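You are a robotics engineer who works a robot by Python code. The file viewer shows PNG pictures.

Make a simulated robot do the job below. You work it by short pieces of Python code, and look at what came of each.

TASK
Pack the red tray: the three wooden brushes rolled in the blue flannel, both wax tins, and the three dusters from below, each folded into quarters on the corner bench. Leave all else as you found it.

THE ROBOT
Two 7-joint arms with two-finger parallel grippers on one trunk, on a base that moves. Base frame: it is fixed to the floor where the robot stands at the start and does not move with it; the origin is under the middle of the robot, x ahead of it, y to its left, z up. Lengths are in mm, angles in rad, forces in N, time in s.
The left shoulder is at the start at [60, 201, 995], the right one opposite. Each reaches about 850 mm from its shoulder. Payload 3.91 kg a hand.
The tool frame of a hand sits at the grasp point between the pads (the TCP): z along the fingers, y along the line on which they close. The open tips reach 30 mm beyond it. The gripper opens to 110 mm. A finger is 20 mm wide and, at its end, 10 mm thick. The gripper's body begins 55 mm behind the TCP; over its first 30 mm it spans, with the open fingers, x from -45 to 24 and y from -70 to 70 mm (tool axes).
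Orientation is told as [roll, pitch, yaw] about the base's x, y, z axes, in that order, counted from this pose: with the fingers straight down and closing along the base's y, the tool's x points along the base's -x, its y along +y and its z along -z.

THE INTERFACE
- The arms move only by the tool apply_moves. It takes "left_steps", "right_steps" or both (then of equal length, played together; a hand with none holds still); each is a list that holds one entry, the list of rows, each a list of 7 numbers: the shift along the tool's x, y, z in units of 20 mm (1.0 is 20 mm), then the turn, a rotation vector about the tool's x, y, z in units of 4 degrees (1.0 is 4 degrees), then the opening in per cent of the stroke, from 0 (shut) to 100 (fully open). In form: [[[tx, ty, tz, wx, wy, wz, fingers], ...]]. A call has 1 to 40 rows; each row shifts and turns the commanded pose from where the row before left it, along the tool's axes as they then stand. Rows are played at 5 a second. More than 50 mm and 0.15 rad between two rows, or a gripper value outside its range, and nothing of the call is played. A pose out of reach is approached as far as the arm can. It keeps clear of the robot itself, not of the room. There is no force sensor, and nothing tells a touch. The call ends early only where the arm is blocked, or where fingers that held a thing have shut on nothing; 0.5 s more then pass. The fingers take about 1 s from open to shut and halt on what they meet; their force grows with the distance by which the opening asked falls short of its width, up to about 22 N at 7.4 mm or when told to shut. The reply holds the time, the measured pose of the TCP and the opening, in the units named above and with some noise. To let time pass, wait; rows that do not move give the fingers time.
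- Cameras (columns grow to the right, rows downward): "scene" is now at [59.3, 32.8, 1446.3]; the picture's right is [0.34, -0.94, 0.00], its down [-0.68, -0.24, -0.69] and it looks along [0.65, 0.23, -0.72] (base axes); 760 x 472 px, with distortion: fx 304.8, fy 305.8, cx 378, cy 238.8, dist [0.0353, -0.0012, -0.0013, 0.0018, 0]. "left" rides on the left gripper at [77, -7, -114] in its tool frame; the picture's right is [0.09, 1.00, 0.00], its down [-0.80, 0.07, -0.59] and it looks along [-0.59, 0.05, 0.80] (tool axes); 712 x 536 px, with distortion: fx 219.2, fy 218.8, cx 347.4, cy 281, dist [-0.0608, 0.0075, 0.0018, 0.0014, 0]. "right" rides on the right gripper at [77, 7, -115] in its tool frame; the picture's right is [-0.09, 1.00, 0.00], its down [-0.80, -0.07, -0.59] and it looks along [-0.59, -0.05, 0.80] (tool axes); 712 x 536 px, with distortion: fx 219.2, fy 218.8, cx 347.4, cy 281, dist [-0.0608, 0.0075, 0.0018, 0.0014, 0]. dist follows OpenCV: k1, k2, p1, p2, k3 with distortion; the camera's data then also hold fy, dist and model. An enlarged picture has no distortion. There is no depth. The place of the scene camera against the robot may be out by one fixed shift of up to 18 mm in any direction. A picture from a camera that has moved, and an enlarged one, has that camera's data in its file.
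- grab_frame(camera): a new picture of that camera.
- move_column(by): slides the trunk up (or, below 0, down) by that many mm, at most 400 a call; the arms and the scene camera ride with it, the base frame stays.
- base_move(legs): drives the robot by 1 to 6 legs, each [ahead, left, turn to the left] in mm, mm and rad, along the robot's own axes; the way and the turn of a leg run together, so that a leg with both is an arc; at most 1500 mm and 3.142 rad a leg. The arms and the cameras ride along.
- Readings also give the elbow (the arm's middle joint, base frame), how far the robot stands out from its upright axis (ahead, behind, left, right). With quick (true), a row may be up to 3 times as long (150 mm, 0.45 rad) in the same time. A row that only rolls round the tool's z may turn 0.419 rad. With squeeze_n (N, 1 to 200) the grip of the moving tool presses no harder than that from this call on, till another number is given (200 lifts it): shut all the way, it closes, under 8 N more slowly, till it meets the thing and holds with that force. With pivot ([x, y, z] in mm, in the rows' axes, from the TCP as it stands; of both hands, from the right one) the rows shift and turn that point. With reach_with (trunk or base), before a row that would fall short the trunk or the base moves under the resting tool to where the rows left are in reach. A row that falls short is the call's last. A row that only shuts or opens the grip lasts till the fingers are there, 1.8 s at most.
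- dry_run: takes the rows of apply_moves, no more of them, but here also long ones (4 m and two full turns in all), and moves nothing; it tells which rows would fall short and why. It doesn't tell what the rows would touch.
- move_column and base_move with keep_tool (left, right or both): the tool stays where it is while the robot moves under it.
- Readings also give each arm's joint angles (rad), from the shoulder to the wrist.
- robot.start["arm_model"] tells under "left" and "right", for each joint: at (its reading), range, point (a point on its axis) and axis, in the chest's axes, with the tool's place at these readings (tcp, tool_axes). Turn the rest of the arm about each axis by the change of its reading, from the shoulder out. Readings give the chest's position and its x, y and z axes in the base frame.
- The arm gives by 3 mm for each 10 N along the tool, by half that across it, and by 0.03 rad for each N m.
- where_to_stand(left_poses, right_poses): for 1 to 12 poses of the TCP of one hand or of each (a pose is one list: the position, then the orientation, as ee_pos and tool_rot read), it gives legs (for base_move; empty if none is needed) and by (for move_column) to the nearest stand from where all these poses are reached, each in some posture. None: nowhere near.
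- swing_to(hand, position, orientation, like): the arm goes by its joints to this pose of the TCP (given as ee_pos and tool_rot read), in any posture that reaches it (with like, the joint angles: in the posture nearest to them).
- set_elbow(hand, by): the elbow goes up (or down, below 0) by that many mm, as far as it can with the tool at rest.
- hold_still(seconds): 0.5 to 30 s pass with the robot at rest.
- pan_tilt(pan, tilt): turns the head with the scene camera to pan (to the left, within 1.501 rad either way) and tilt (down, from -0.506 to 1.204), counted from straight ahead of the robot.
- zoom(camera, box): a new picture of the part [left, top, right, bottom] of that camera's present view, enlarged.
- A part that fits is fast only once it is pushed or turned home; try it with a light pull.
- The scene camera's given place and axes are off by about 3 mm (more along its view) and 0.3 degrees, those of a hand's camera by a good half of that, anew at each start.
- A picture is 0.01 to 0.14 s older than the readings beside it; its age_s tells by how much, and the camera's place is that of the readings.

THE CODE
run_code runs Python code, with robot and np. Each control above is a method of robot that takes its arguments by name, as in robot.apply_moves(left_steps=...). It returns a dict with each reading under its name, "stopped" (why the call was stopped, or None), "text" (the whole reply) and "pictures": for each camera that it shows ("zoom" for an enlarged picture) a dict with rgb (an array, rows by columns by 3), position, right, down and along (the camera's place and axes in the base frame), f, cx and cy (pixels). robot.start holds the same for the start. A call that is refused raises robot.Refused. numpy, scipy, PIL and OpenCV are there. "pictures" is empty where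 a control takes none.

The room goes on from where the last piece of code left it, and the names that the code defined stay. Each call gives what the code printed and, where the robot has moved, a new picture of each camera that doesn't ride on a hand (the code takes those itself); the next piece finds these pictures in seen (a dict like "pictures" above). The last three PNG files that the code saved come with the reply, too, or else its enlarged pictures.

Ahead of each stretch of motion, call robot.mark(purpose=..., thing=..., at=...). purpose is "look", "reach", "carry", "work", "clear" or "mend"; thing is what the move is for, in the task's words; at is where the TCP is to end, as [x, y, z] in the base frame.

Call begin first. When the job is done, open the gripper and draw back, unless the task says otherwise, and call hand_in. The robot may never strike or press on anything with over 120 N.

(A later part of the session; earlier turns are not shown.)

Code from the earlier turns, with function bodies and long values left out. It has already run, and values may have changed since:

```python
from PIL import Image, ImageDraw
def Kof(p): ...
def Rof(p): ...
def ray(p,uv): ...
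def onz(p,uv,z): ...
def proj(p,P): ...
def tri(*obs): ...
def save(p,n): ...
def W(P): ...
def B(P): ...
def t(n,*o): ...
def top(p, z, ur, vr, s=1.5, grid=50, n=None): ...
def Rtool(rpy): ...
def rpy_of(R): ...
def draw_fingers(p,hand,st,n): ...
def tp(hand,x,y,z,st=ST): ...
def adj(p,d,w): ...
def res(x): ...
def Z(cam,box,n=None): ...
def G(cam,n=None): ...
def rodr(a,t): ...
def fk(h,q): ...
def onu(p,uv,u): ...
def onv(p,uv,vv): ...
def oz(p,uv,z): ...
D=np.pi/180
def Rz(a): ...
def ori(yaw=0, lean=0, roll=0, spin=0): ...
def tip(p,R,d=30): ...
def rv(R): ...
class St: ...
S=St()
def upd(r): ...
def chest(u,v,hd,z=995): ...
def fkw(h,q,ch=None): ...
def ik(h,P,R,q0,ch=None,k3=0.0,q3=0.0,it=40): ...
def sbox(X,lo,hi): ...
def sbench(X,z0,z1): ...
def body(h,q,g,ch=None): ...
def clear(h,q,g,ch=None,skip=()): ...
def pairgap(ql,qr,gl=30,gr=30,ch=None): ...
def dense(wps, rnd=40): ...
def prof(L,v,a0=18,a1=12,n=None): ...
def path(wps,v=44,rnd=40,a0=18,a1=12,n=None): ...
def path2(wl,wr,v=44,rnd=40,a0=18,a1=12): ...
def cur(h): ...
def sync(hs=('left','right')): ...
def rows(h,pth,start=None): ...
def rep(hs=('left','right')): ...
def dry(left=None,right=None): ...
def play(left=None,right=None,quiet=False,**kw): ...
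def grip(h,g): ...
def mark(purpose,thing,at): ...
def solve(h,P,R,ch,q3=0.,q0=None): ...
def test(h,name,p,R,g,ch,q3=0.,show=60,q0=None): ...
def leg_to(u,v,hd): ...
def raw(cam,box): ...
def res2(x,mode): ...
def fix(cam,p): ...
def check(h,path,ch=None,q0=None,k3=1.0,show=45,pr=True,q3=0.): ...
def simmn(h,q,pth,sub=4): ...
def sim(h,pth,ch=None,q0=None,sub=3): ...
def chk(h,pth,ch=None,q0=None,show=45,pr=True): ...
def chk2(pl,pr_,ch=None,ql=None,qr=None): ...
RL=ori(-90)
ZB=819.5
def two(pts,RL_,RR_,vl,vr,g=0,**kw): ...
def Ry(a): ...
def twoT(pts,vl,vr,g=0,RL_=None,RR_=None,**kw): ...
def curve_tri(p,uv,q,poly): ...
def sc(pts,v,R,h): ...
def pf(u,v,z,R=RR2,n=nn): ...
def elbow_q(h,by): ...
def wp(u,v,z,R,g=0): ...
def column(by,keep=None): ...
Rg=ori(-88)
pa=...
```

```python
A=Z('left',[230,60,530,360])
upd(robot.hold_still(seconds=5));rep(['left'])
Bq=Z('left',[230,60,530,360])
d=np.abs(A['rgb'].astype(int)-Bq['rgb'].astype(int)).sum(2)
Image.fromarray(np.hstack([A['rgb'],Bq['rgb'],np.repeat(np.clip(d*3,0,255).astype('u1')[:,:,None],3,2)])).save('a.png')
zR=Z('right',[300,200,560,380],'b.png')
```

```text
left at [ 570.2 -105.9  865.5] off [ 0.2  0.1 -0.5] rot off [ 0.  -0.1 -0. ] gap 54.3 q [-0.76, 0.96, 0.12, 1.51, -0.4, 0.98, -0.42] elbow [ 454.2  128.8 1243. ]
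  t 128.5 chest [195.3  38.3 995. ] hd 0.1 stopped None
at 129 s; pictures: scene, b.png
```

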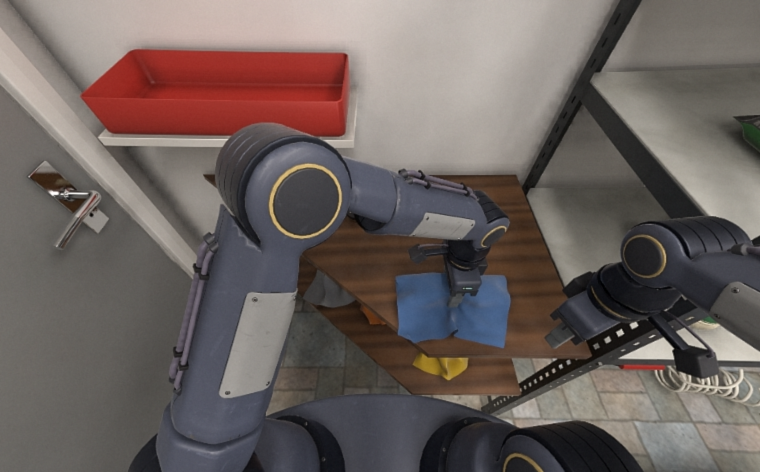

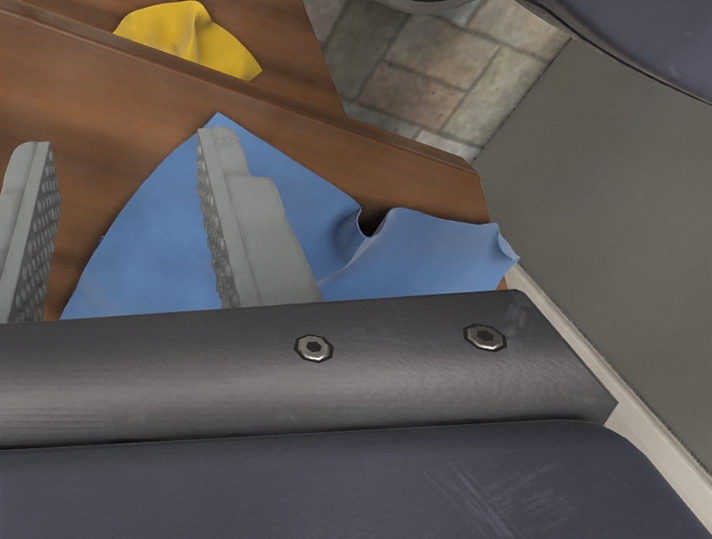

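```python
print(d.mean(),np.percentile(d,99.9),A['rgb'].shape)
mark('carry','brushes rolled in the flannel',[810,421,1118])
play(left=path([cur('left'),wp(570,-104,875,Rg),wp(575,-80,925,RL)],v=10,a0=3,a1=4,rnd=30))
zL=Z('left',[150,60,560,390],'a.png');zR=Z('right',[300,200,712,450],'b.png');zs=Z('scene',[350,205,550,361],'c.png')
```

```text
12.301921994538366 216.0 (539, 712, 3)
  left at [575.5 -80.5 955.4] off [ 0.5 -0.5  0.4] rot off [0.1 0.1 0.2] gap 54.3 q [-0.74, 0.78, 0.16, 1.47, -0.36, 1.2, -0.52] elbow [ 430.2  172.9 1275. ]
  t 132.3 chest [195.4  38.4 995. ] hd 0.1 stopped None
at 133 s; pictures: scene, a.png, b.png, c.png
```

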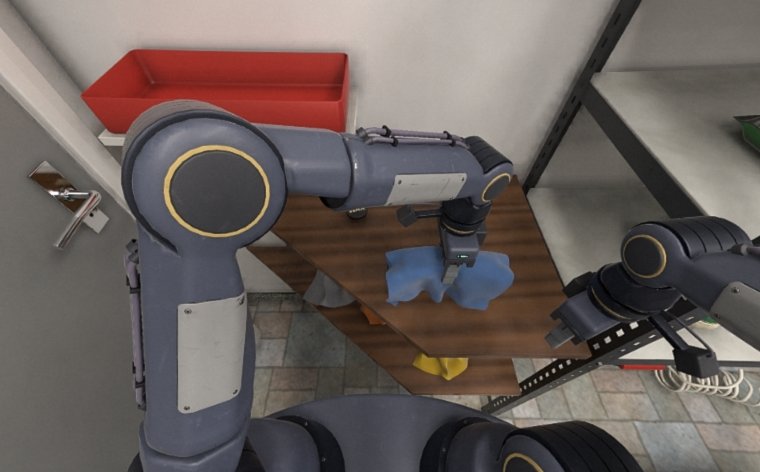

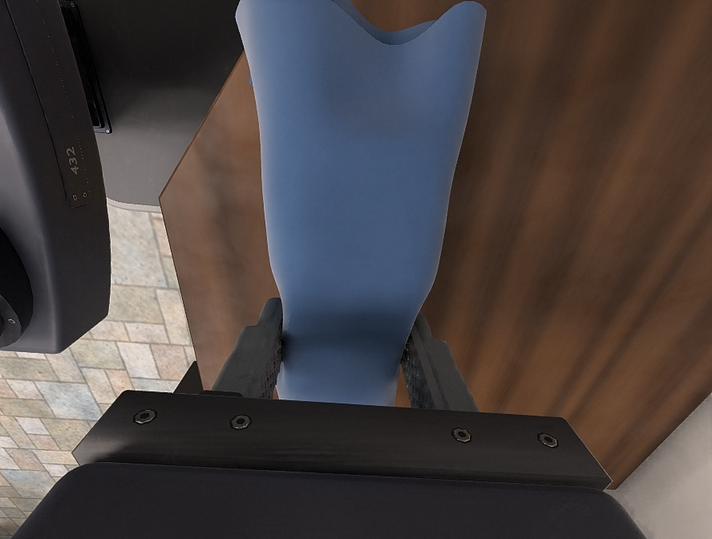

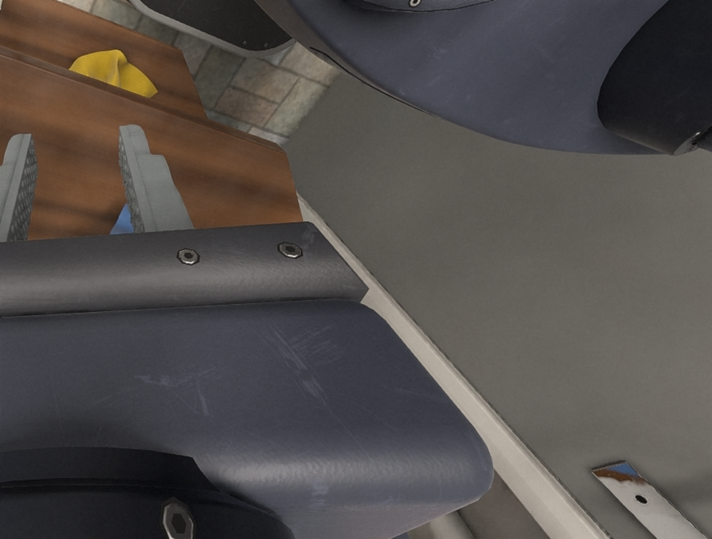

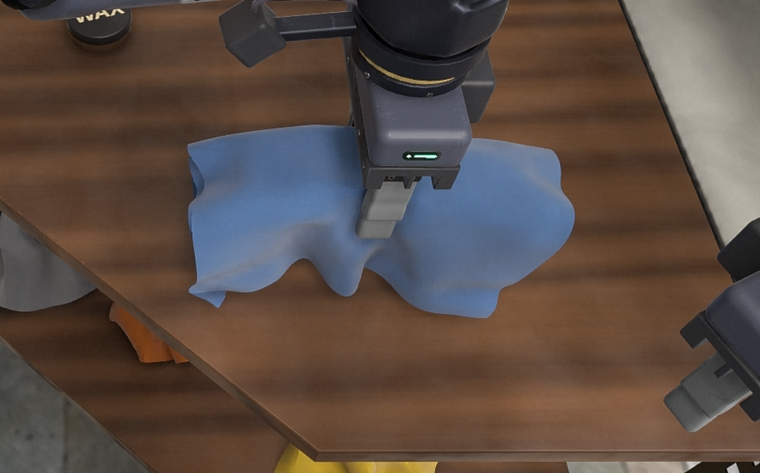

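```python
column(148)
Rt=Ry(-20)@RL
pa=path([cur('left'),wp(590,30,1170,Ry(-4)@RL),wp(670,260,1262,Ry(-12)@RL),wp(790,400,1262,Ry(-20)@RL),wp(860,412,1235,Ry(-22)@RL)],v=26,a0=5,a1=6,rnd=90)
c,e=chk2(pa,None);dry(left=pa)
pb=path([pa[-1],wp(890,412,1175,Ry(-22)@RL),wp(885,412,1150,Ry(-18)@RL),wp(820,412,1087,Ry(-4)@RL)],v=10)
c,e=chk('left',pb,q0=S.ql)
```

```text
left at [ 575.5  -80.3 1101.7] off [ 0.5 -0.3 -1.3] rot off [0.1 0.1 0.2] gap 54.3 q [-0.74, 0.78, 0.15, 1.47, -0.36, 1.19, -0.52] elbow [ 429.9  172.  1423. ]
  right at [ 439.7 -250.9 1112.7] off [-0.3 -0.9 -0.3] rot off [ 0.2 -0.1 -0. ] gap 39.1 q [-0.15, -0.31, -0.22, 2.29, -0.45, 1.17, -0.31] elbow [ 153.2 -287.1 1440. ]
  t 135.2 chest [ 195.5   38.2 1143.1] hd 0.1 stopped None
left n 30 err 0 q [0.09, 0.73, -0.06, 0.52, -0.23, 1.45, -1.79] margin 0.49(j4) minq6 1.19 dq 0.10 elbow [ 477.9  344.5 1373.6] 
    []
right n 30 err 0 q [-0.16, -0.3, -0.21, 2.29, -0.45, 1.17, -0.3] margin 0.36(j4) minq6 1.17 dq 0.00 elbow [ 155.9 -290.4 1440.5] 
    []
   pair (74, 'body', 'body', 0)
dry: every row is in reach
left n 18 err 0 q [0.14, 0.82, -0.1, 0.76, -0.26, 1.42, -1.77] margin 0.49(j4) minq6 1.35 dq 0.03 elbow [ 498.7  351.2 1347.6] 
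    [('fing/shelf', 3, 17), ('body/trayF', 18, 17), ('body/wall', 32, 8), ('fing/trayF', 32, 17), ('wrist/trayF', 37, 17)]
at 136 s; pictures: scene
```

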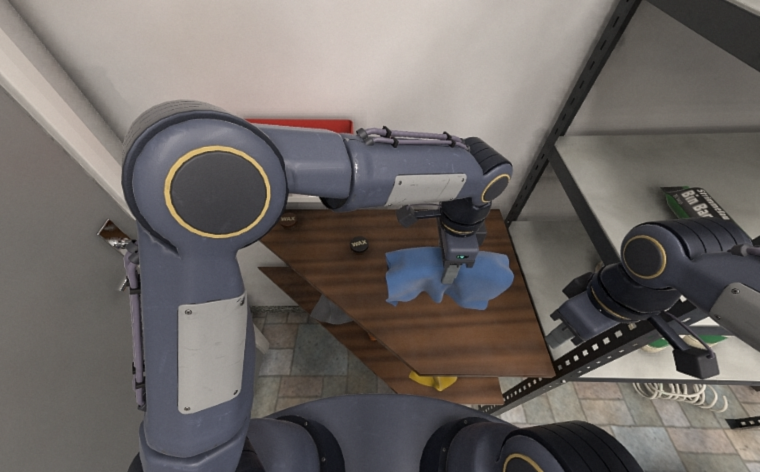

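```python
play(left=pa)
zL=G('left','a.png');zs=Z('scene',[100,80,400,266],'c.png')
```

```text
left at [ 848.3  412.7 1262.7] off [-0.5  0.7 -0.1] rot off [-0.2 -0.  -0.1] gap 54.3 q [0.09, 0.72, -0.04, 0.55, -0.25, 1.45, -1.78] elbow [ 474.4  348.1 1376. ]
  t 142.6 chest [ 196.1   39.6 1143.1] hd 0.1 stopped None
at 143 s; pictures: scene, a.png, c.png
```

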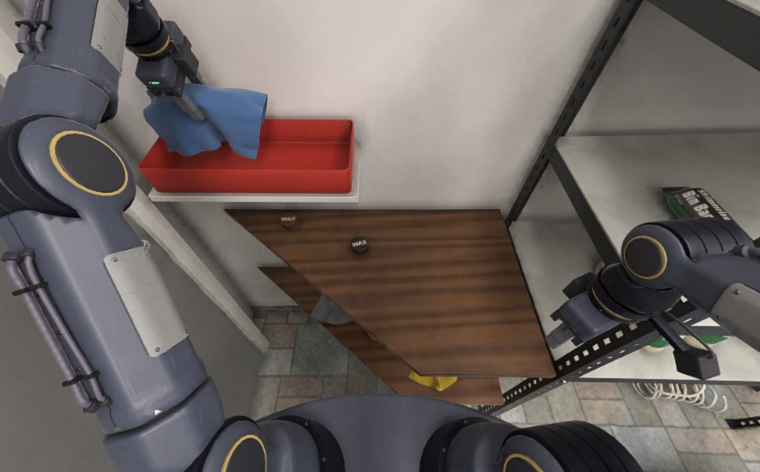

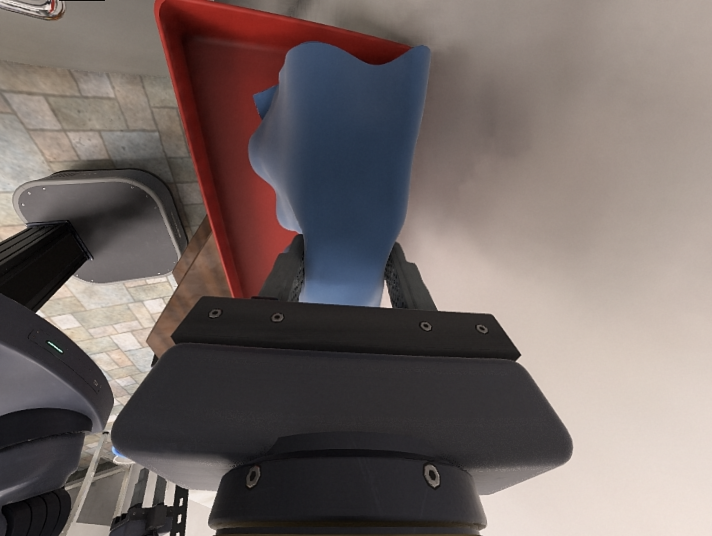

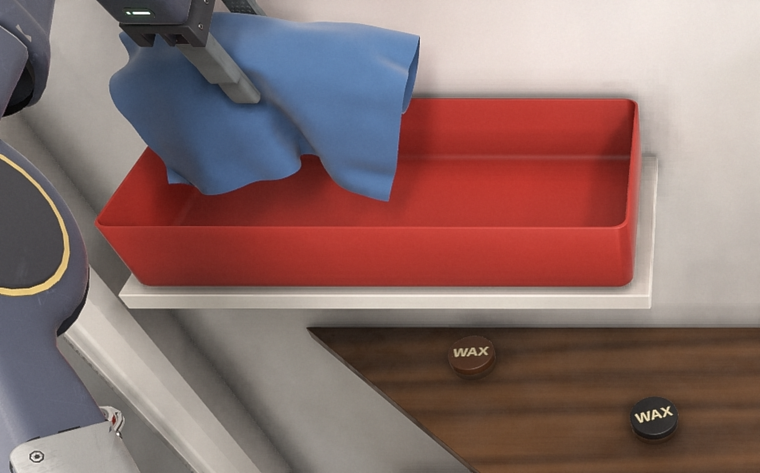

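```python
t('rim FL',(zs,(96,223)),(zL,(155,2)));t('tail L corner',(zs,(168,183)),(zL,(254,97)));t('flute',(zs,(213,194)),(zL,(249,150)))
for z in(1150,):
    print([oz(zs,uv,z) for uv in[(96,223),(633,225),(637,100),(412,99)]])
print('floor back',oz(zs,(600,159),1083),oz(zs,(500,158),1083))
print('rim left',oz(zL,(200,13),1150),oz(zL,(350,32),1150),oz(zL,(210,200),1150))
print('tail R corner',onu(zs,(389,201),830),onu(zs,(389,201),850))
print('roll L end',oz(zL,(310,41),1245),oz(zL,(428,47),1250),'R end',onu(zs,(420,36),885))
```

```text
rim FL [ 760.3  544.4 1152. ] [0. 0.]
tail L corner [ 808.8  503.5 1155.4] [0.7 0.7]
flute [ 801.7  466.8 1149.2] [0.6 0.6]
[array([ 762.6,  546.8, 1150. ]), array([ 765.3,  107. , 1150. ]), array([ 947.6,  114.4, 1150. ]), array([ 946.6,  330.4, 1150. ])]
floor back [ 948.   156.6 1083. ] [ 948.4  259.7 1083. ]
rim left [ 782.6  544.  1150. ] [ 882.   550.4 1150. ] [ 763.9  428.6 1150. ]
tail R corner [ 830.   332.5 1121.1] [ 850.   342.4 1105.2]
roll L end [ 828.4  518.6 1245. ] [ 882.   524.9 1250. ] R end [ 885.   282.1 1244.4]
at 143 s; pictures: none, as the robot has not moved
```

```python
pb=path([cur('left'),wp(893,414,1195,Ry(-22)@RL),wp(893,414,1160,Ry(-21)@RL),wp(858,414,1150,Ry(-15)@RL)],v=10,a0=5,a1=6,rnd=10)
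c,e=chk('left',pb)
play(left=pb)
zL=G('left','a.png');zs=Z('scene',[120,80,370,235],'c.png')
```

```text
left n 13 err 0 q [0.13, 0.79, -0.05, 0.65, -0.26, 1.38, -1.77] margin 0.39(j4) minq6 1.35 dq 0.04 elbow [ 492.1  352.1 1355.9] 
    [('body/wall', 29, 7), ('fing/trayB', 43, 8)]
  left at [ 849.8  414.6 1179. ] off [-0.4  0.6  0. ] rot off [-0.3 -0.  -0. ] gap 54.3 q [0.13, 0.78, -0.04, 0.66, -0.26, 1.38, -1.77] elbow [ 489.   353.6 1358. ]
  t 149.0 chest [ 196.1   39.6 1143.1] hd 0.1 stopped None
at 149 s; pictures: scene, a.png, c.png
```

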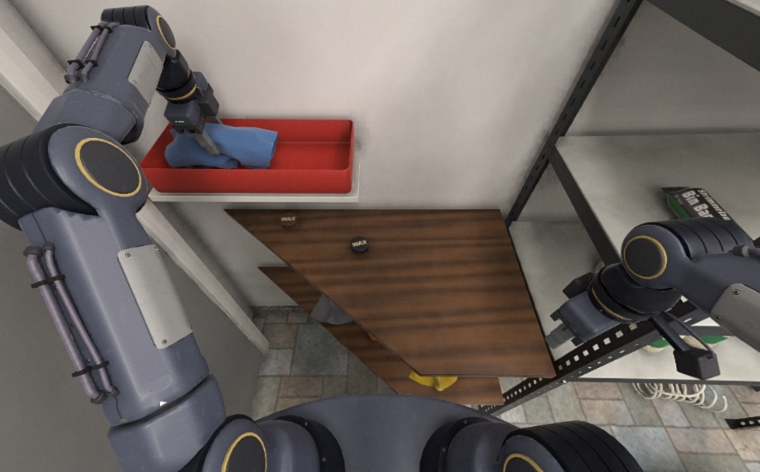

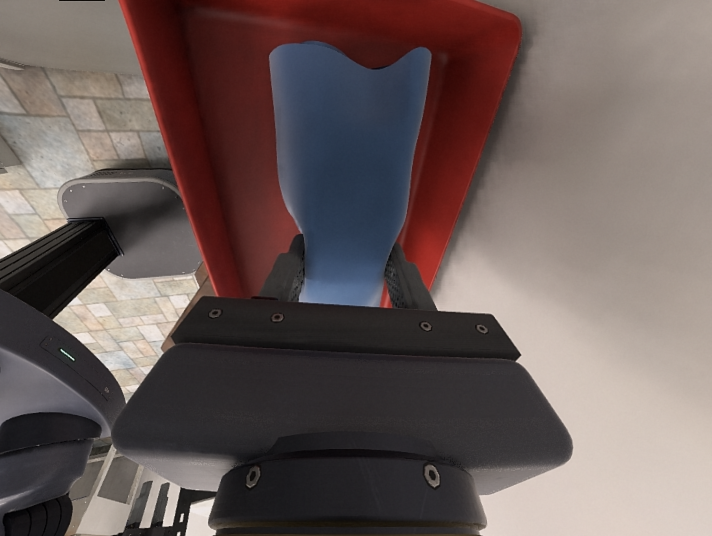

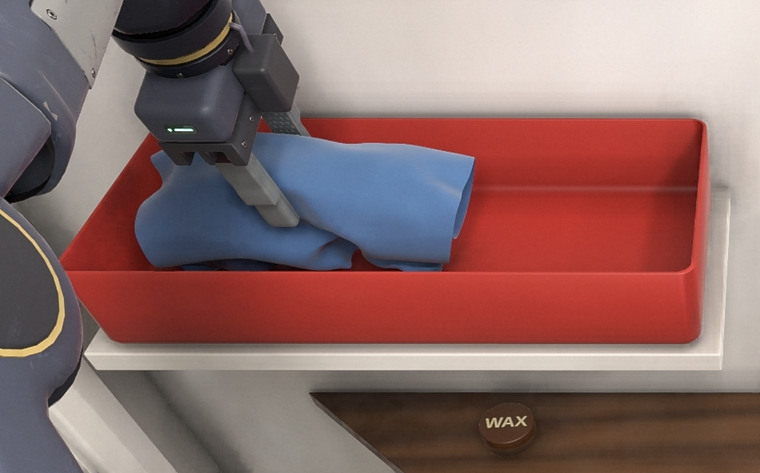

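```python
pb=path([cur('left'),wp(830,414,1135,Ry(-5)@RL),wp(818,414,1112,Ry(2)@RL),wp(816,414,1091,Ry(2)@RL)],v=10,a0=6,a1=4,rnd=10)
c,e=chk('left',pb)
play(left=pb)
zL=G('left','a.png');zs=Z('scene',[120,80,370,235],'c.png')
```

```text
left n 13 err 0 q [0.15, 0.92, -0.08, 0.58, -0.28, 1.61, -1.78] margin 0.33(j6) minq6 1.40 dq 0.04 elbow [ 519.1  348.6 1323.2] 
    [('fing/shelf', 8, 12), ('body/trayF', 27, 12), ('fing/trayF', 34, 12)]
  left at [ 816.8  414.4 1121.4] off [-0.3  0.4  0.4] rot off [ 0.   0.1 -0. ] gap 54.3 q [0.15, 0.91, -0.08, 0.59, -0.29, 1.61, -1.78] elbow [ 517.1  349.3 1325. ]
  t 151.9 chest [ 196.1   39.5 1143.1] hd 0.1 stopped None
at 152 s; pictures: scene, a.png, c.png
```

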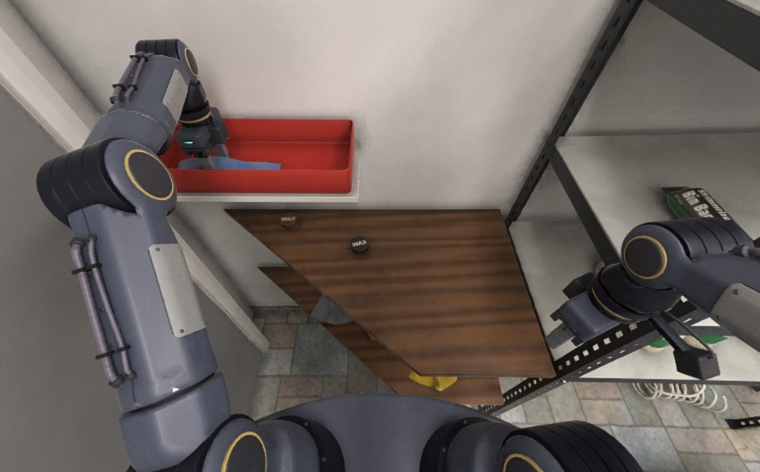

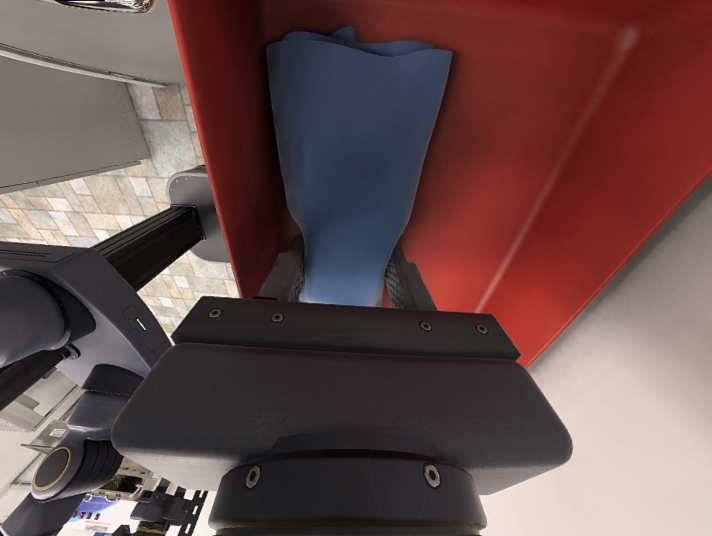

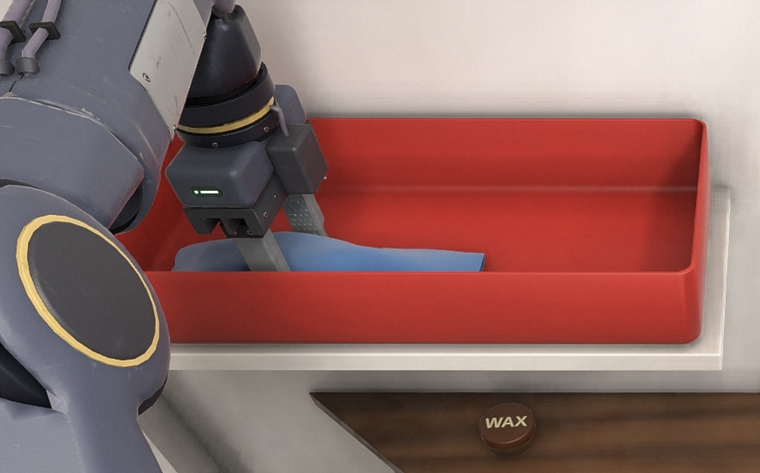

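```python
Rq=Ry(2)@RL
play(left=path([cur('left'),wp(816,414,1086.5,Rq)],a0=3,a1=2))
mark('clear','brushes rolled in the flannel',[815,400,1225])
play(left=[wp(818,414,1087,Rq,62),wp(821,414,1088,Rq,70),wp(822,414,1089,Rq,72)],quiet=True)
pb=path([cur('left'),wp(824,414,1135,RL,72),wp(822,400,1190,Ry(-10)@RL,72)],v=25,a0=8,a1=12)
c,e=chk('left',pb)
play(left=pb)
zL=G('left','a.png');zs=Z('scene',[120,80,370,235],'c.png')
```

```text
left at [ 816.8  413.9 1117.8] off [-0.3 -0.1  1.3] rot off [-0.1 -0.1 -0. ] gap 54.3 q [0.15, 0.91, -0.08, 0.6, -0.29, 1.6, -1.78] elbow [ 516.5  350.6 1326. ]
  t 154.5 chest [ 196.    39.4 1143.2] hd 0.1 stopped None
left n 6 err 0 q [0.08, 0.73, -0.06, 0.64, -0.28, 1.55, -1.75] margin 0.31(j6) minq6 1.55 dq 0.09 elbow [ 477.8  344.2 1374.8] 
    [('fing/trayF', 4, 0), ('fing/shelf', 12, 0), ('body/trayF', 32, 0)]
  left at [ 816.9  400.  1219.6] off [ 0.1 -0.   0.1] rot off [-0.2 -0.  -0.1] gap 72.2 q [0.08, 0.72, -0.06, 0.65, -0.28, 1.55, -1.75] elbow [ 475.6  345.5 1376. ]
  t 157.2 chest [ 196.1   39.5 1143.1] hd 0.1 stopped None
at 157 s; pictures: scene, a.png, c.png
```

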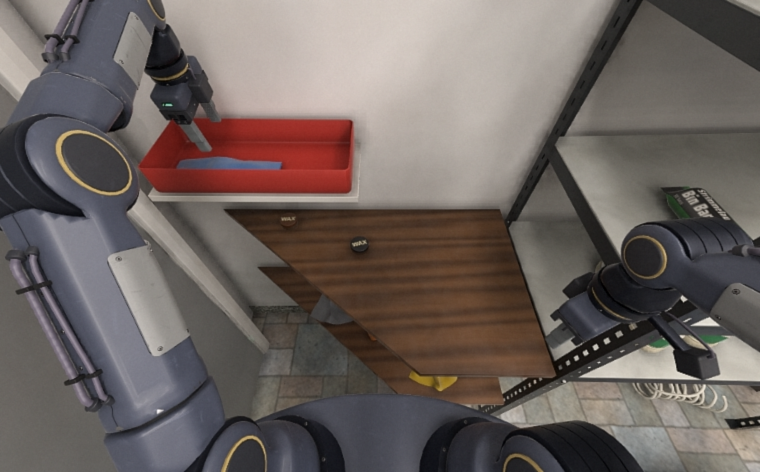

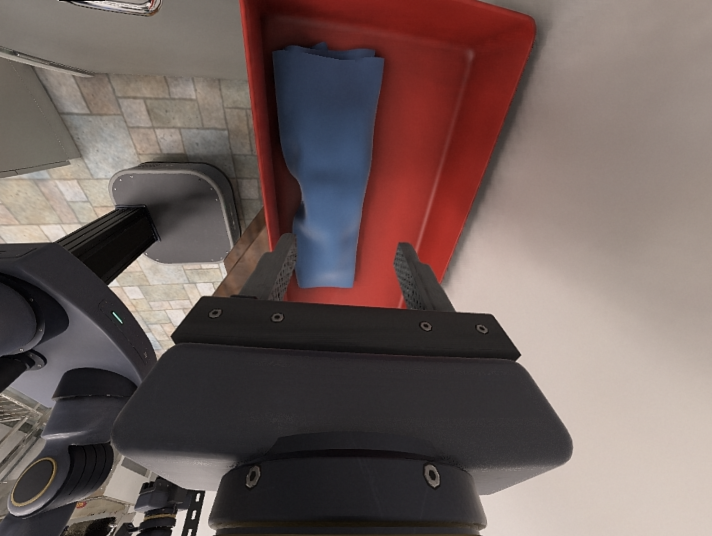

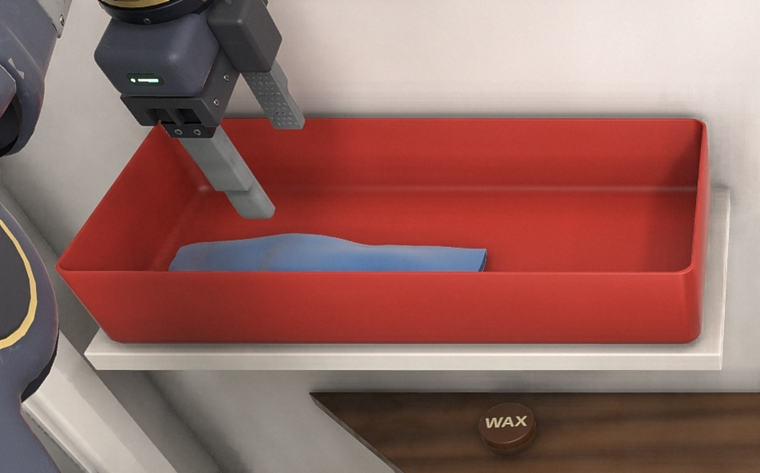

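```python
z1=Z('left',[255,20,405,132],'a.png');z2=Z('left',[265,200,405,305],'b.png')
print('roll',[oz(zL,uv,1095) for uv in[(273,52),(383,58),(353,287),(298,286)]])
RB=ori(-15,33);cB=np.array([799,105.3,0]);fw=np.array([np.cos(-15*D),np.sin(-15*D),0])
gB=cB+fw*6+[0,0,ZB+8]
pa=path([cur('left'),wp(700,320,1185,ori(-60,8),76),wp(660,210,1100,ori(-25,20),78)],rnd=80)
c,e=chk('left',pa);q1=S.qs[-1]
ch=(S.c+[0,0,-140],S.C)
pb=path([(pa[-1][0]+[0,0,-140],pa[-1][1],78),wp(*(gB-fw*45+[0,0,55]),RB,78)],rnd=60)
pc=path([pb[-1],wp(*gB,RB,78)],v=24,a0=12,a1=7)
c,e=chk('left',pb+pc,ch=ch,q0=q1);q2=S.qs[-1]
RT=ori(0,24)
pd=path([pc[-1],wp(*(gB-fw*45+[0,0,40]),RB,56),wp(665,190,960,ori(-10,28),56),wp(680,290,1170,ori(-5,24),56),wp(780,335,1200,RT,56),wp(890,345,1160,RT,56),wp(905,345,1094,RT,56)],rnd=60)
c,e=chk('left',pd,ch=ch,q0=q2)
```

```text
roll [array([ 769.2,  521.6, 1095. ]), array([ 856.2,  527.5, 1095. ]), array([ 855.9,  287.8, 1095. ]), array([ 780. ,  293.4, 1095. ])]
left n 11 err 0 q [-0.31, 0.22, -0.16, 1.91, -0.29, 0.76, -0.15] margin 0.48(j6) minq6 0.76 dq 0.19 elbow [ 323.   332.3 1461.3] 
    [('fing/trayF', 29, 5)]
left n 11 err 0 q [-0.46, 0.85, -0.32, 1.66, -0.42, 0.19, 0.34] margin 0.75(j4) minq6 0.19 dq 0.13 elbow [ 481.   210.4 1252.3] 
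    [('fing/bench', 3, 10), ('fore/shelf', 24, 10), ('body/shelf', 27, 3), ('wrist/shelf', 28, 9), ('fore/trayF', 42, 10), ('fore/trayR', 44, 10)]
left n 20 err 50 q [-0.08, 0.91, -0.42, 0.31, 0.05, 1.49, -0.17] margin 0.02(j4) minq6 0.19 dq 0.29 elbow [ 519.7  291.4 1206.3] 
    [('fing/shelf', 7, 19), ('fing/bench', 14, 0), ('cam/trayF', 18, 19), ('fing/trayB', 27, 19), ('wrist/shelf', 32, 0), ('fore/shelf', 32, 0), ('fing/trayF', 36, 13), ('body/shelf', 41, 2), ('fing/wall', 41, 19), ('body/wall', 45, 19)]
at 157 s; pictures: a.png, b.png
```

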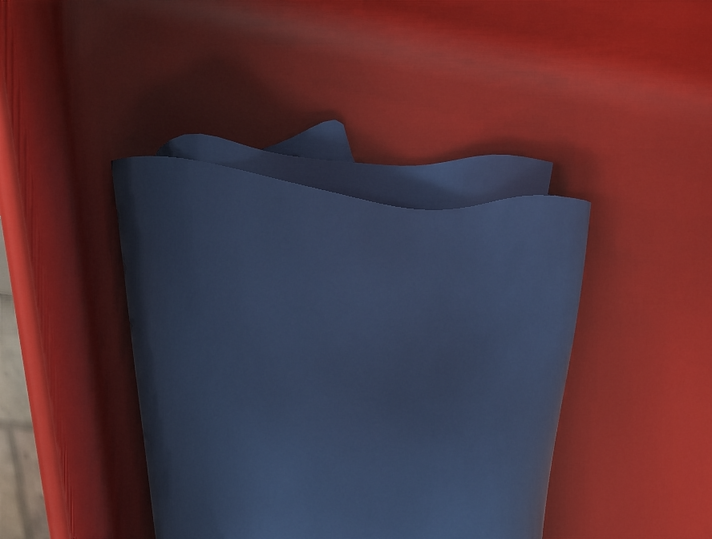

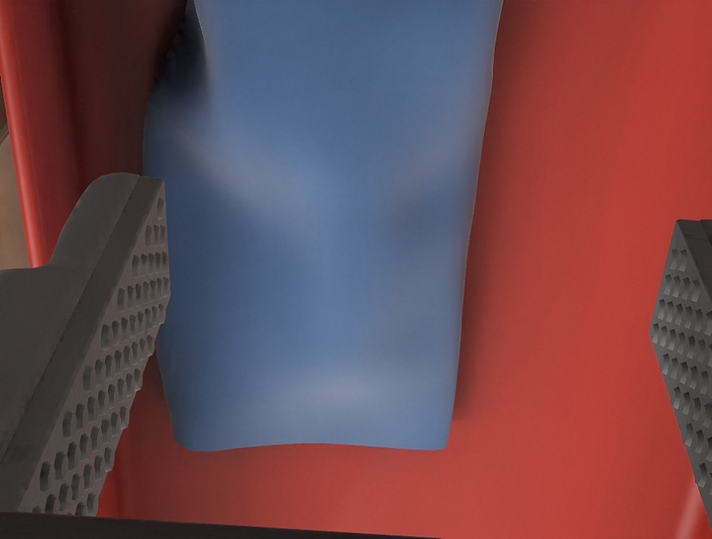

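```python
def tinplan(dz,yawB=-15,leanB=35,yawN=5,leanN=48,elb=0,pr=True):
    ch=(S.c+[0,0,dz],S.C);out={}
    RB=ori(yawB,leanB);fw=np.array([np.cos(yawB*D),np.sin(yawB*D),0]);gB=cB+fw*6+[0,0,ZB+8.3]
    out['a']=path([cur('left'),wp(700,320,1185,ori(-60,8),76),wp(665,200,1040-dz*.4,ori(-25,22),78)],rnd=80)
    e=out['a'][-1];e=(e[0]+[0,0,dz],e[1],78)
    out['b']=path([e,wp(*(gB-fw*45+[0,0,50]),RB,78)],rnd=60)
    out['c']=path([out['b'][-1],wp(*gB,RB,78)],v=24,a0=12,a1=7)
    RT=ori(0,25)
    out['d']=path([wp(*gB,RB,0),wp(*(gB-fw*45+[0,0,40]),RB,0),wp(665,190,960,ori(-10,32),0),wp(675,290,1160,ori(-5,32),0),wp(780,335,1195,ori(0,34),0),wp(880,345,1160,ori(0,32),0),wp(903,345,1094,RT,0)],rnd=60,a1=7)
    RN=ori(yawN,leanN);fn=np.array([np.cos(yawN*D),np.sin(yawN*D),0]);gN=np.array([892,334.2,ZB+9.5])+fn*9
    out['e']=path([wp(903,345,1094,RT,72),wp(875,345,1165,ori(0,32),72),wp(770,345,1195,ori(0,34),76),wp(670,340,1150,ori(0,34),78),wp(665,325,960,ori(yawN,40),78),wp(*(gN-fn*70+[0,0,45]),RN,78)],rnd=60)
    out['f']=path([out['e'][-1],wp(*gN,RN,78)],v=24,a0=12,a1=7)
    out['g']=path([wp(*gN,RN,0),wp(*(gN-fn*70+[0,0,35]),RN,0),wp(665,335,940,ori(yawN,42),0),wp(670,390,1160,ori(5,36),0),wp(780,430,1195,ori(8,36),0),wp(880,440,1160,ori(8,33),0),wp(905,440,1102,ori(8,27),0)],rnd=60,a1=7)
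    chk('left',out['a'],pr=pr);q=S.qs[-1]
    for k in 'bcdefg':
        print(k,end=' ');chk('left',out[k],ch=ch,q0=q,show=30,pr=pr);q=S.qs[-1]
    return out
o=tinplan(-95)
```

```text
left n 11 err 0 q [-0.32, 0.26, -0.18, 1.95, -0.29, 0.64, -0.13] margin 0.48(j6) minq6 0.64 dq 0.19 elbow [ 335.4  326.5 1460. ] 
    [('fing/trayF', 25, 5)]
b left n 6 err 0 q [-0.58, 0.77, -0.45, 1.86, -0.34, 0.03, 0.3] margin 0.70(j4) minq6 0.03 dq 0.16 elbow [ 451.5  201.7 1320.2] 
    [('body/shelf', 29, 2)]
c left n 5 err 0 q [-0.48, 0.96, -0.39, 1.68, -0.34, 0.01, 0.31] margin 0.81(j4) minq6 0.01 dq 0.06 elbow [ 499.9  186.4 1274.3] 
    [('fing/bench', 3, 4)]
d left n 21 err 0 q [-0.19, 0.84, -0.63, 0.65, 0.22, 1.24, -0.24] margin 0.54(j4) minq6 0.00 dq 0.16 elbow [ 501.5  273.9 1276.4] 
    [('fing/shelf', 7, 20), ('fing/bench', 14, 0), ('cam/trayF', 15, 20), ('fing/trayB', 29, 20)]
e left n 18 err 0 q [-0.33, 0.85, -0.72, 1.78, -0.61, -0.32, 0.66] margin 0.47(j4) minq6 0.07 dq 0.23 elbow [ 494.   240.  1286.7] 
    [('fing/shelf', 23, 0), ('cam/trayF', 28, 0), ('fing/trayF', 29, 4)]
f left n 6 err 0 q [-0.16, 1.03, -0.57, 1.47, -0.67, -0.22, 0.72] margin 0.91(j4) minq6 0.22 dq 0.07 elbow [ 540.   257.8 1228.2] 
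    [('fing/bench', 2, 5), ('fore/shelf', 9, 5), ('wrist/shelf', 22, 3), ('cam/bench', 23, 5)]
g left n 22 err 0 q [-0.02, 0.89, -0.74, 0.46, 0.36, 1.31, -0.25] margin 0.42(j4) minq6 0.10 dq 0.24 elbow [ 516.3  309.  1250.5] 
    [('fing/bench', 10, 0), ('fing/shelf', 14, 21), ('fore/shelf', 16, 0), ('cam/trayF', 19, 21), ('wrist/shelf', 24, 0), ('fing/trayB', 26, 21), ('fing/trayF', 30, 14)]
at 157 s; pictures: none, as the robot has not moved
```

```python
def tinplan(dz,yawB=-15,leanB=35,yawN=5,leanN=48,yawT=0,q0=None,pr=True):
    ch=(S.c+[0,0,dz],S.C);out={}
    RB=ori(yawB,leanB);fw=np.array([np.cos(yawB*D),np.sin(yawB*D),0]);gB=cB+fw*6+[0,0,ZB+8.3]
    out['a']=path([cur('left'),wp(700,330,1190,ori(-55,8),76),wp(665,180,1040-dz*.4,ori(yawB-10,22),78)],rnd=80)
    e=out['a'][-1];e=(e[0]+[0,0,dz],e[1],78)
    out['b']=path([e,wp(*(gB-fw*45+[0,0,50]),RB,78)],rnd=60)
    out['c']=path([out['b'][-1],wp(*gB,RB,78)],v=24,a0=12,a1=7)
    RT=ori(yawT,25)
    out['d']=path([wp(*gB,RB,0),wp(*(gB-fw*45+[0,0,40]),RB,0),wp(665,150,960,ori(yawB,30),0),wp(675,280,1160,ori(yawT,28),0),wp(780,335,1195,ori(yawT,32),0),wp(880,345,1160,ori(yawT,32),0),wp(903,345,1094,RT,0)],rnd=60,a1=7)
    RN=ori(yawN,leanN);fn=np.array([np.cos(yawN*D),np.sin(yawN*D),0]);gN=np.array([892,334.2,ZB+9.5])+fn*9
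    out['e']=path([wp(903,345,1094,RT,72),wp(875,345,1165,ori(yawT,32),72),wp(770,345,1195,ori(yawT,32),76),wp(670,330,1150,ori(yawN,30),78),wp(665,300,960,ori(yawN,38),78),wp(*(gN-fn*70+[0,0,45]),RN,78)],rnd=60)
    out['f']=path([out['e'][-1],wp(*gN,RN,78)],v=24,a0=12,a1=7)
    out['g']=path([wp(*gN,RN,0),wp(*(gN-fn*70+[0,0,35]),RN,0),wp(665,305,940,ori(yawN,40),0),wp(670,380,1160,ori(yawN,30),0),wp(780,430,1195,ori(yawT+8,34),0),wp(880,440,1160,ori(yawT+8,33),0),wp(905,440,1102,ori(yawT+8,27),0)],rnd=60,a1=7)
    chk('left',out['a'],pr=pr);q=S.qs[-1]
    if q0 is not None: q,_=solve('left',e[0],e[1],ch,q0,q)
    for k in 'bcdefg':
        print(k,end=' ');chk('left',out[k],ch=ch,q0=q,show=30,pr=pr);q=S.qs[-1]
    return out
o=tinplan(-95,yawB=15,leanB=36,yawN=25,leanN=50,yawT=10)
print();o=tinplan(-95,yawB=-5,leanB=35,yawN=5,leanN=48,yawT=0,q0=.6)
```

```text
left n 15 err 0 q [-0.6, 0.33, -0.31, 1.96, -0.6, 0.69, 0.77] margin 0.47(j6) minq6 0.69 dq 0.26 elbow [ 344.   291.6 1465.2] 
    [('fing/trayF', 31, 0)]
b left n 6 err 0 q [-0.89, 0.96, -0.62, 1.76, -0.83, 0.31, 1.5] margin 0.70(j4) minq6 0.31 dq 0.20 elbow [ 429.3  105.2 1304.2] 
    []
c left n 5 err 0 q [-0.76, 1.11, -0.6, 1.61, -0.84, 0.24, 1.49] margin 0.92(j4) minq6 0.24 dq 0.05 elbow [ 475.6   96.2 1259.5] 
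    [('fing/bench', 2, 4)]
d left n 21 err 0 q [-0.17, 0.82, -0.47, 0.66, -0.01, 1.22, 0.02] margin 0.63(j4) minq6 0.25 dq 0.15 elbow [ 498.3  279.6 1279. ] 
    [('fing/shelf', 7, 20), ('fing/bench', 14, 0), ('cam/trayF', 15, 20), ('fing/trayB', 27, 20)]
e left n 18 err 0 q [-0.4, 0.9, -0.56, 1.74, -2.16, 0.35, 2.55] margin 0.45(j7) minq6 0.21 dq 0.41 elbow [ 497.4  216.5 1282.1] 
    [('fing/shelf', 23, 0), ('body/shelf', 25, 14), ('wrist/shelf', 27, 17), ('fing/trayB', 28, 0), ('cam/trayF', 28, 0), ('fing/trayF', 30, 4)]
f left n 6 err 0 q [-0.27, 1.09, -0.58, 1.44, -2.12, 0.24, 2.53] margin 0.45(j7) minq6 0.24 dq 0.07 elbow [ 543.9  219.6 1221.5] 
    [('fing/bench', 2, 5), ('fore/shelf', 7, 5), ('cam/bench', 16, 5), ('wrist/shelf', 20, 2), ('fore/trayF', 26, 5), ('fing/wall', 28, 5)]
g left n 22 err 0 q [-0.03, 0.88, -0.63, 0.48, 0.15, 1.28, -0.02] margin 0.43(j7) minq6 0.25 dq 0.44 elbow [ 513.7  306.5 1254.6] 
    [('fing/bench', 10, 0), ('fore/shelf', 11, 0), ('fing/shelf', 14, 21), ('cam/trayF', 19, 21), ('cam/bench', 24, 0), ('wrist/shelf', 24, 0), ('fing/trayB', 24, 21), ('body/wall', 29, 21)]

left n 13 err 0 q [-0.46, 0.29, -0.23, 1.96, -0.43, 0.63, 0.24] margin 0.47(j6) minq6 0.63 dq 0.22 elbow [ 339.8  311.7 1462.5] 
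    [('fing/trayF', 29, 6)]
b left n 6 err 0 q [-0.14, 0.76, 0.23, 1.85, -1.65, 0.54, 1.56] margin 0.69(j4) minq6 0.54 dq 0.27 elbow [ 486.1  294.4 1288.4] 
    []
c left n 5 err 0 q [-0.11, 0.95, 0.2, 1.68, -1.72, 0.5, 1.57] margin 0.82(j4) minq6 0.50 dq 0.06 elbow [ 527.   279.6 1244.1] 
    [('fing/bench', 3, 4)]
d left n 21 err 0 q [0.14, 0.81, 0.38, 0.65, -0.64, 1.3, 0.03] margin 0.59(j4) minq6 0.51 dq 0.20 elbow [ 496.1  353.2 1255.7] 
    [('fing/shelf', 7, 20), ('fing/bench', 14, 0), ('cam/trayF', 15, 20), ('fing/trayB', 29, 20)]
e left n 18 err 0 q [0.44, 0.74, 0.35, 1.78, -2.34, 0.41, 1.87] margin 0.48(j4) minq6 0.33 dq 0.43 elbow [ 460.1  416.7 1250.1] 
    [('fing/shelf', 23, 0), ('cam/trayF', 28, 0), ('fing/trayF', 30, 4)]
f left n 6 err 0 q [0.36, 0.96, 0.25, 1.47, -2.25, 0.32, 1.77] margin 0.52(j5) minq6 0.32 dq 0.07 elbow [ 512.4  398.4 1198.7] 
    [('fing/bench', 2, 5), ('fore/shelf', 13, 5), ('wrist/shelf', 22, 3), ('cam/bench', 23, 5)]
g left n 22 err 0 q [0.22, 0.85, 0.29, 0.46, -0.56, 1.33, -0.04] margin 0.42(j4) minq6 0.30 dq 0.57 elbow [ 500.8  369.6 1239.9] 
    [('fing/bench', 10, 0), ('fing/shelf', 14, 21), ('cam/trayF', 19, 21), ('fore/shelf', 20, 0), ('wrist/shelf', 24, 0), ('fing/trayB', 26, 21)]
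at 157 s; pictures: none, as the robot has not moved
```

```python
for q3,dz in((1.1,-100),(1.6,-100)):
    print(q3,dz);o=tinplan(dz,yawB=-10,leanB=35,yawN=0,leanN=47,yawT=0,q0=q3)
```

```text
1.1 -100
left n 12 err 0 q [-0.41, 0.28, -0.2, 1.96, -0.38, 0.64, 0.09] margin 0.47(j6) minq6 0.64 dq 0.22 elbow [ 339.   316.5 1461.6] 
    [('fing/trayF', 30, 6)]
b left n 6 err 0 q [0.24, 0.86, 0.71, 1.86, -1.77, 0.77, 1.37] margin 0.70(j4) minq6 0.77 dq 0.21 elbow [ 503.4  373.7 1228.7] 
    []
c left n 5 err 0 q [0.22, 1.04, 0.64, 1.68, -1.85, 0.73, 1.34] margin 0.82(j4) minq6 0.73 dq 0.05 elbow [ 538.6  357.9 1183. ] 
    [('fing/bench', 3, 4)]
d left n 21 err 0 q [0.28, 0.89, 0.91, 0.63, -1.09, 1.43, 0.12] margin 0.58(j6) minq6 0.74 dq 0.18 elbow [ 506.8  381.2 1218.2] 
    [('fing/shelf', 7, 20), ('fing/bench', 14, 0), ('cam/trayF', 15, 20), ('fing/trayB', 29, 20)]
e left n 18 err 0 q [0.78, 0.85, 0.8, 1.76, -2.11, 0.52, 1.32] margin 0.49(j4) minq6 0.46 dq 0.44 elbow [ 435.1  484.4 1191.2] 
    [('fing/shelf', 23, 0), ('cam/trayF', 28, 0), ('wrist/shelf', 29, 17), ('fing/trayF', 30, 4)]
f left n 6 err 0 q [0.65, 1.05, 0.71, 1.45, -2.04, 0.47, 1.17] margin 0.75(j5) minq6 0.47 dq 0.07 elbow [ 488.4  464.1 1139.4] 
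    [('fing/bench', 2, 5), ('fore/shelf', 14, 3), ('wrist/shelf', 18, 3), ('cam/bench', 28, 5)]
g left n 22 err 0 q [0.34, 0.92, 0.92, 0.43, -1.13, 1.44, 0.03] margin 0.40(j4) minq6 0.38 dq 0.56 elbow [ 507.4  394.2 1206. ] 
    [('fing/bench', 10, 0), ('fing/shelf', 14, 21), ('fore/shelf', 16, 0), ('cam/trayF', 19, 21), ('wrist/shelf', 20, 0), ('fing/trayB', 26, 21)]
1.6 -100
left n 12 err 0 q [-0.41, 0.28, -0.2, 1.96, -0.38, 0.64, 0.09] margin 0.47(j6) minq6 0.64 dq 0.22 elbow [ 339.   316.5 1461.6] 
    [('fing/trayF', 30, 6)]
b left n 6 err 0 q [0.52, 1.22, 1.22, 1.86, -1.99, 1.22, 1.2] margin 0.62(j6) minq6 1.22 dq 0.16 elbow [ 528.5  429.9 1098.2] 
    []
c left n 5 err 0 q [0.48, 1.34, 1.13, 1.68, -2.08, 1.13, 1.14] margin 0.72(j2) minq6 1.13 dq 0.05 elbow [ 545.9  409.8 1063. ] 
    [('fing/bench', 3, 4)]
d left n 21 err 0 q [0.35, 1.03, 1.45, 0.63, -1.59, 1.59, 0.16] margin 0.33(j6) minq6 1.15 dq 0.15 elbow [ 526.8  393.4 1171.8] 
    [('fing/shelf', 7, 20), ('fing/bench', 14, 0), ('cam/trayF', 15, 20), ('fing/trayB', 29, 20)]
e left n 18 err 0 q [1.03, 1.29, 1.39, 1.76, -2.2, 0.97, 0.89] margin 0.37(j6) minq6 0.97 dq 0.17 elbow [ 420.   534.5 1034.8] 
    [('upper/door', -3, 12), ('fore/door', 3, 12), ('fore/handle', 16, 17), ('fing/shelf', 23, 0), ('cam/trayF', 28, 0), ('wrist/shelf', 29, 17), ('fing/trayF', 30, 4)]
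f left n 6 err 0 q [0.88, 1.41, 1.31, 1.45, -2.22, 0.86, 0.78] margin 0.64(j5) minq6 0.86 dq 0.07 elbow [ 465.8  500.8 1005.1] 
    [('fing/bench', 2, 5), ('upper/handle', 8, 5), ('fore/handle', 9, 3), ('fore/shelf', 14, 3), ('wrist/shelf', 18, 3), ('upper/door', 21, 0), ('fore/door', 27, 0), ('cam/bench', 28, 5)]
g left n 22 err 0 q [0.38, 1.01, 1.43, 0.43, -1.61, 1.55, 0.05] margin 0.40(j4) minq6 0.89 dq 0.17 elbow [ 519.6  402.8 1175.3] 
    [('upper/door', -8, 6), ('fore/door', -2, 6), ('fore/handle', 9, 0), ('fing/bench', 10, 0), ('upper/handle', 12, 0), ('fing/shelf', 14, 21), ('fore/shelf', 16, 0), ('cam/trayF', 19, 21), ('wrist/shelf', 20, 0), ('fing/trayB', 26, 21)]
at 157 s; pictures: none, as the robot has not moved
```

```python
RB=ori(-10,35);fw=np.array([np.cos(-10*D),np.sin(-10*D),0]);gB=cB+fw*6+[0,0,ZB+8.3]
mark('reach','wax tin (black)',tip(gB,RB))
pa=path([cur('left'),wp(700,330,1192,ori(-55,8),76),wp(665,180,1080,ori(-20,22),78)],rnd=80)
c,e=chk('left',pa);play(left=pa,quiet=True)
column(-100)
for by in(-60,-80,-100): print(by,elbow_q('left',by).round(2).tolist())
upd(robot.set_elbow(hand='left',by=-85));rep(['left'])
pb=path([cur('left'),wp(*(gB-fw*45+[0,0,50]),RB,78)],rnd=60)
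c,e=chk('left',pb)
if c>15:
    play(left=pb)
    zL=Z('left',[200,120,500,345],'b.png')
```

```text
left n 12 err 0 q [-0.41, 0.28, -0.2, 1.96, -0.38, 0.64, 0.09] margin 0.47(j6) minq6 0.64 dq 0.22 elbow [ 339.   316.5 1461.6] 
    [('fing/trayF', 30, 6)]
  left at [ 655.   184.  1008.3] off [0.5 0.1 0.5] rot off [-0.1 -0.1 -0. ] gap 78.3 q [-0.44, 0.28, -0.22, 1.96, -0.37, 0.63, 0.08] elbow [ 337.5  315.7 1362. ]
  right at [ 439.6 -249.7 1014.6] off [-0.4  0.3  1.6] rot off [ 0.2 -0.1 -0. ] gap 39.1 q [-0.15, -0.31, -0.22, 2.29, -0.45, 1.17, -0.31] elbow [ 153.2 -287.1 1341. ]
  t 162.4 chest [ 195.2   39.2 1043.4] hd 0.1 stopped None
-60 [0.58, 0.45, 1.03, 1.96, -0.96, 0.89, 0.55]
-80 [0.67, 0.53, 1.18, 1.96, -1.05, 0.97, 0.61]
-100 [0.72, 0.6, 1.28, 1.96, -1.13, 1.05, 0.66]
  left at [ 655.1  185.  1007.4] off [ 0.7  1.2 -0.4] rot off [-0.2 -0.1  0.1] gap 78.3 q [0.67, 0.52, 1.18, 1.96, -1.05, 0.97, 0.61] elbow [ 386.6  440.5 1282. ]
  t 164.7 chest [ 195.5   39.6 1043.4] hd 0.1 stopped None
left n 6 err 0 q [0.29, 0.9, 0.78, 1.86, -1.8, 0.82, 1.35] margin 0.70(j4) minq6 0.82 dq 0.20 elbow [ 506.7  383.3 1216.2] 
    [('body/shelf', 35, 2), ('wrist/shelf', 43, 3)]
  left at [744.5 114.7 902.7] off [ 0.9 -0.3  0.3] rot off [-0.1 -0.1  0. ] gap 78.3 q [0.28, 0.89, 0.77, 1.86, -1.79, 0.81, 1.36] elbow [ 505.3  382.9 1218. ]
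  t 166.3 chest [ 195.7   39.1 1042.5] hd 0.1 stopped None
at 166 s; pictures: scene, b.png
```

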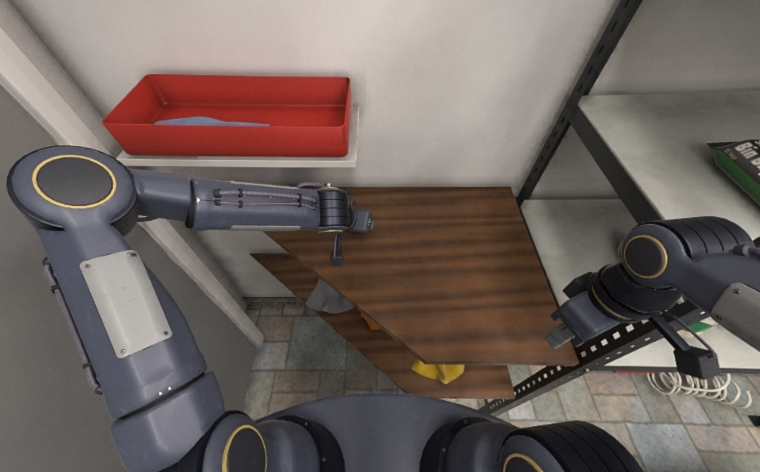

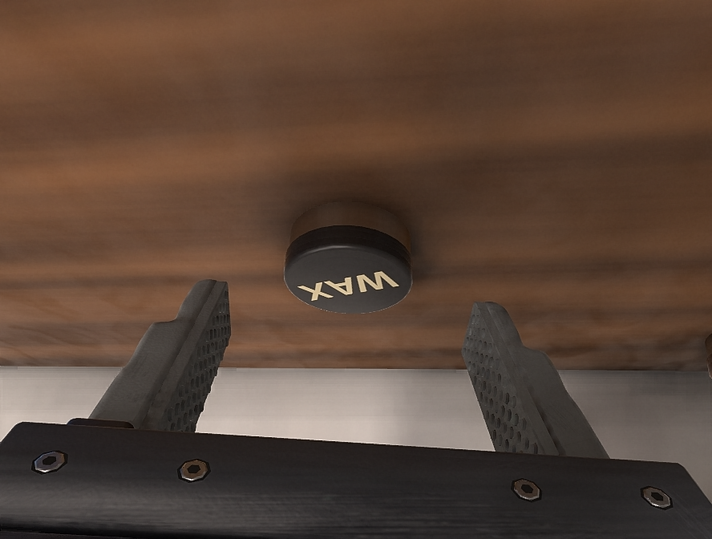

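```python
print(oz(zL,(348,286),843))
pc=path([cur('left'),wp(*gB,RB,78)],v=24,a0=12,a1=7)
play(left=pc+[wp(*gB,RB,0)])
RT=ori(0,25)
pd=path([cur('left'),wp(*(gB-fw*45+[0,0,40]),RB,0),wp(665,170,960,ori(-10,30),0),wp(675,290,1165,ori(0,28),0),wp(780,345,1197,ori(0,32),0),wp(880,355,1165,ori(0,32),0),wp(903,355,1112,ori(0,26),0)],rnd=60,a0=12,a1=9,v=40)
c,e=chk('left',pd,show=35)
if 50<S.g['left']<60 and c>10:
    mark('carry','wax tin (black)',tip([903,355,1094],RT))
    play(left=pd)
    zL=G('left','a.png');zs=Z('scene',[100,50,370,218],'c.png')
```

```text
[800.4 105.1 843. ]
  left at [788.2 107.2 852.9] off [ 0.2 -0.1  0.5] rot off [-0.1  0.   0. ] gap 54.3 q [0.25, 1.06, 0.7, 1.69, -1.88, 0.78, 1.33] elbow [ 539.1  367.1 1172. ]
  t 168.9 chest [ 195.8   39.2 1042.9] hd 0.1 stopped None
left n 22 err 0 q [0.28, 0.9, 0.98, 0.56, -1.15, 1.47, 0.08] margin 0.53(j4) minq6 0.79 dq 0.17 elbow [ 508.1  380.5 1216. ] 
    [('fing/bench', 10, 0), ('fing/shelf', 25, 21), ('fing/trayB', 29, 21), ('cam/trayF', 31, 21), ('fing/trayF', 34, 15)]
  left at [ 889.8  355.2 1139.8] off [-0.   0.2  0.8] rot off [-0.1 -0.2  0.1] gap 54.3 q [0.28, 0.88, 0.96, 0.58, -1.12, 1.46, 0.09] elbow [ 505.  382. 1220.]
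  t 174.3 chest [ 196.    39.5 1042.6] hd 0.1 stopped None
at 174 s; pictures: scene, a.png, c.png
```

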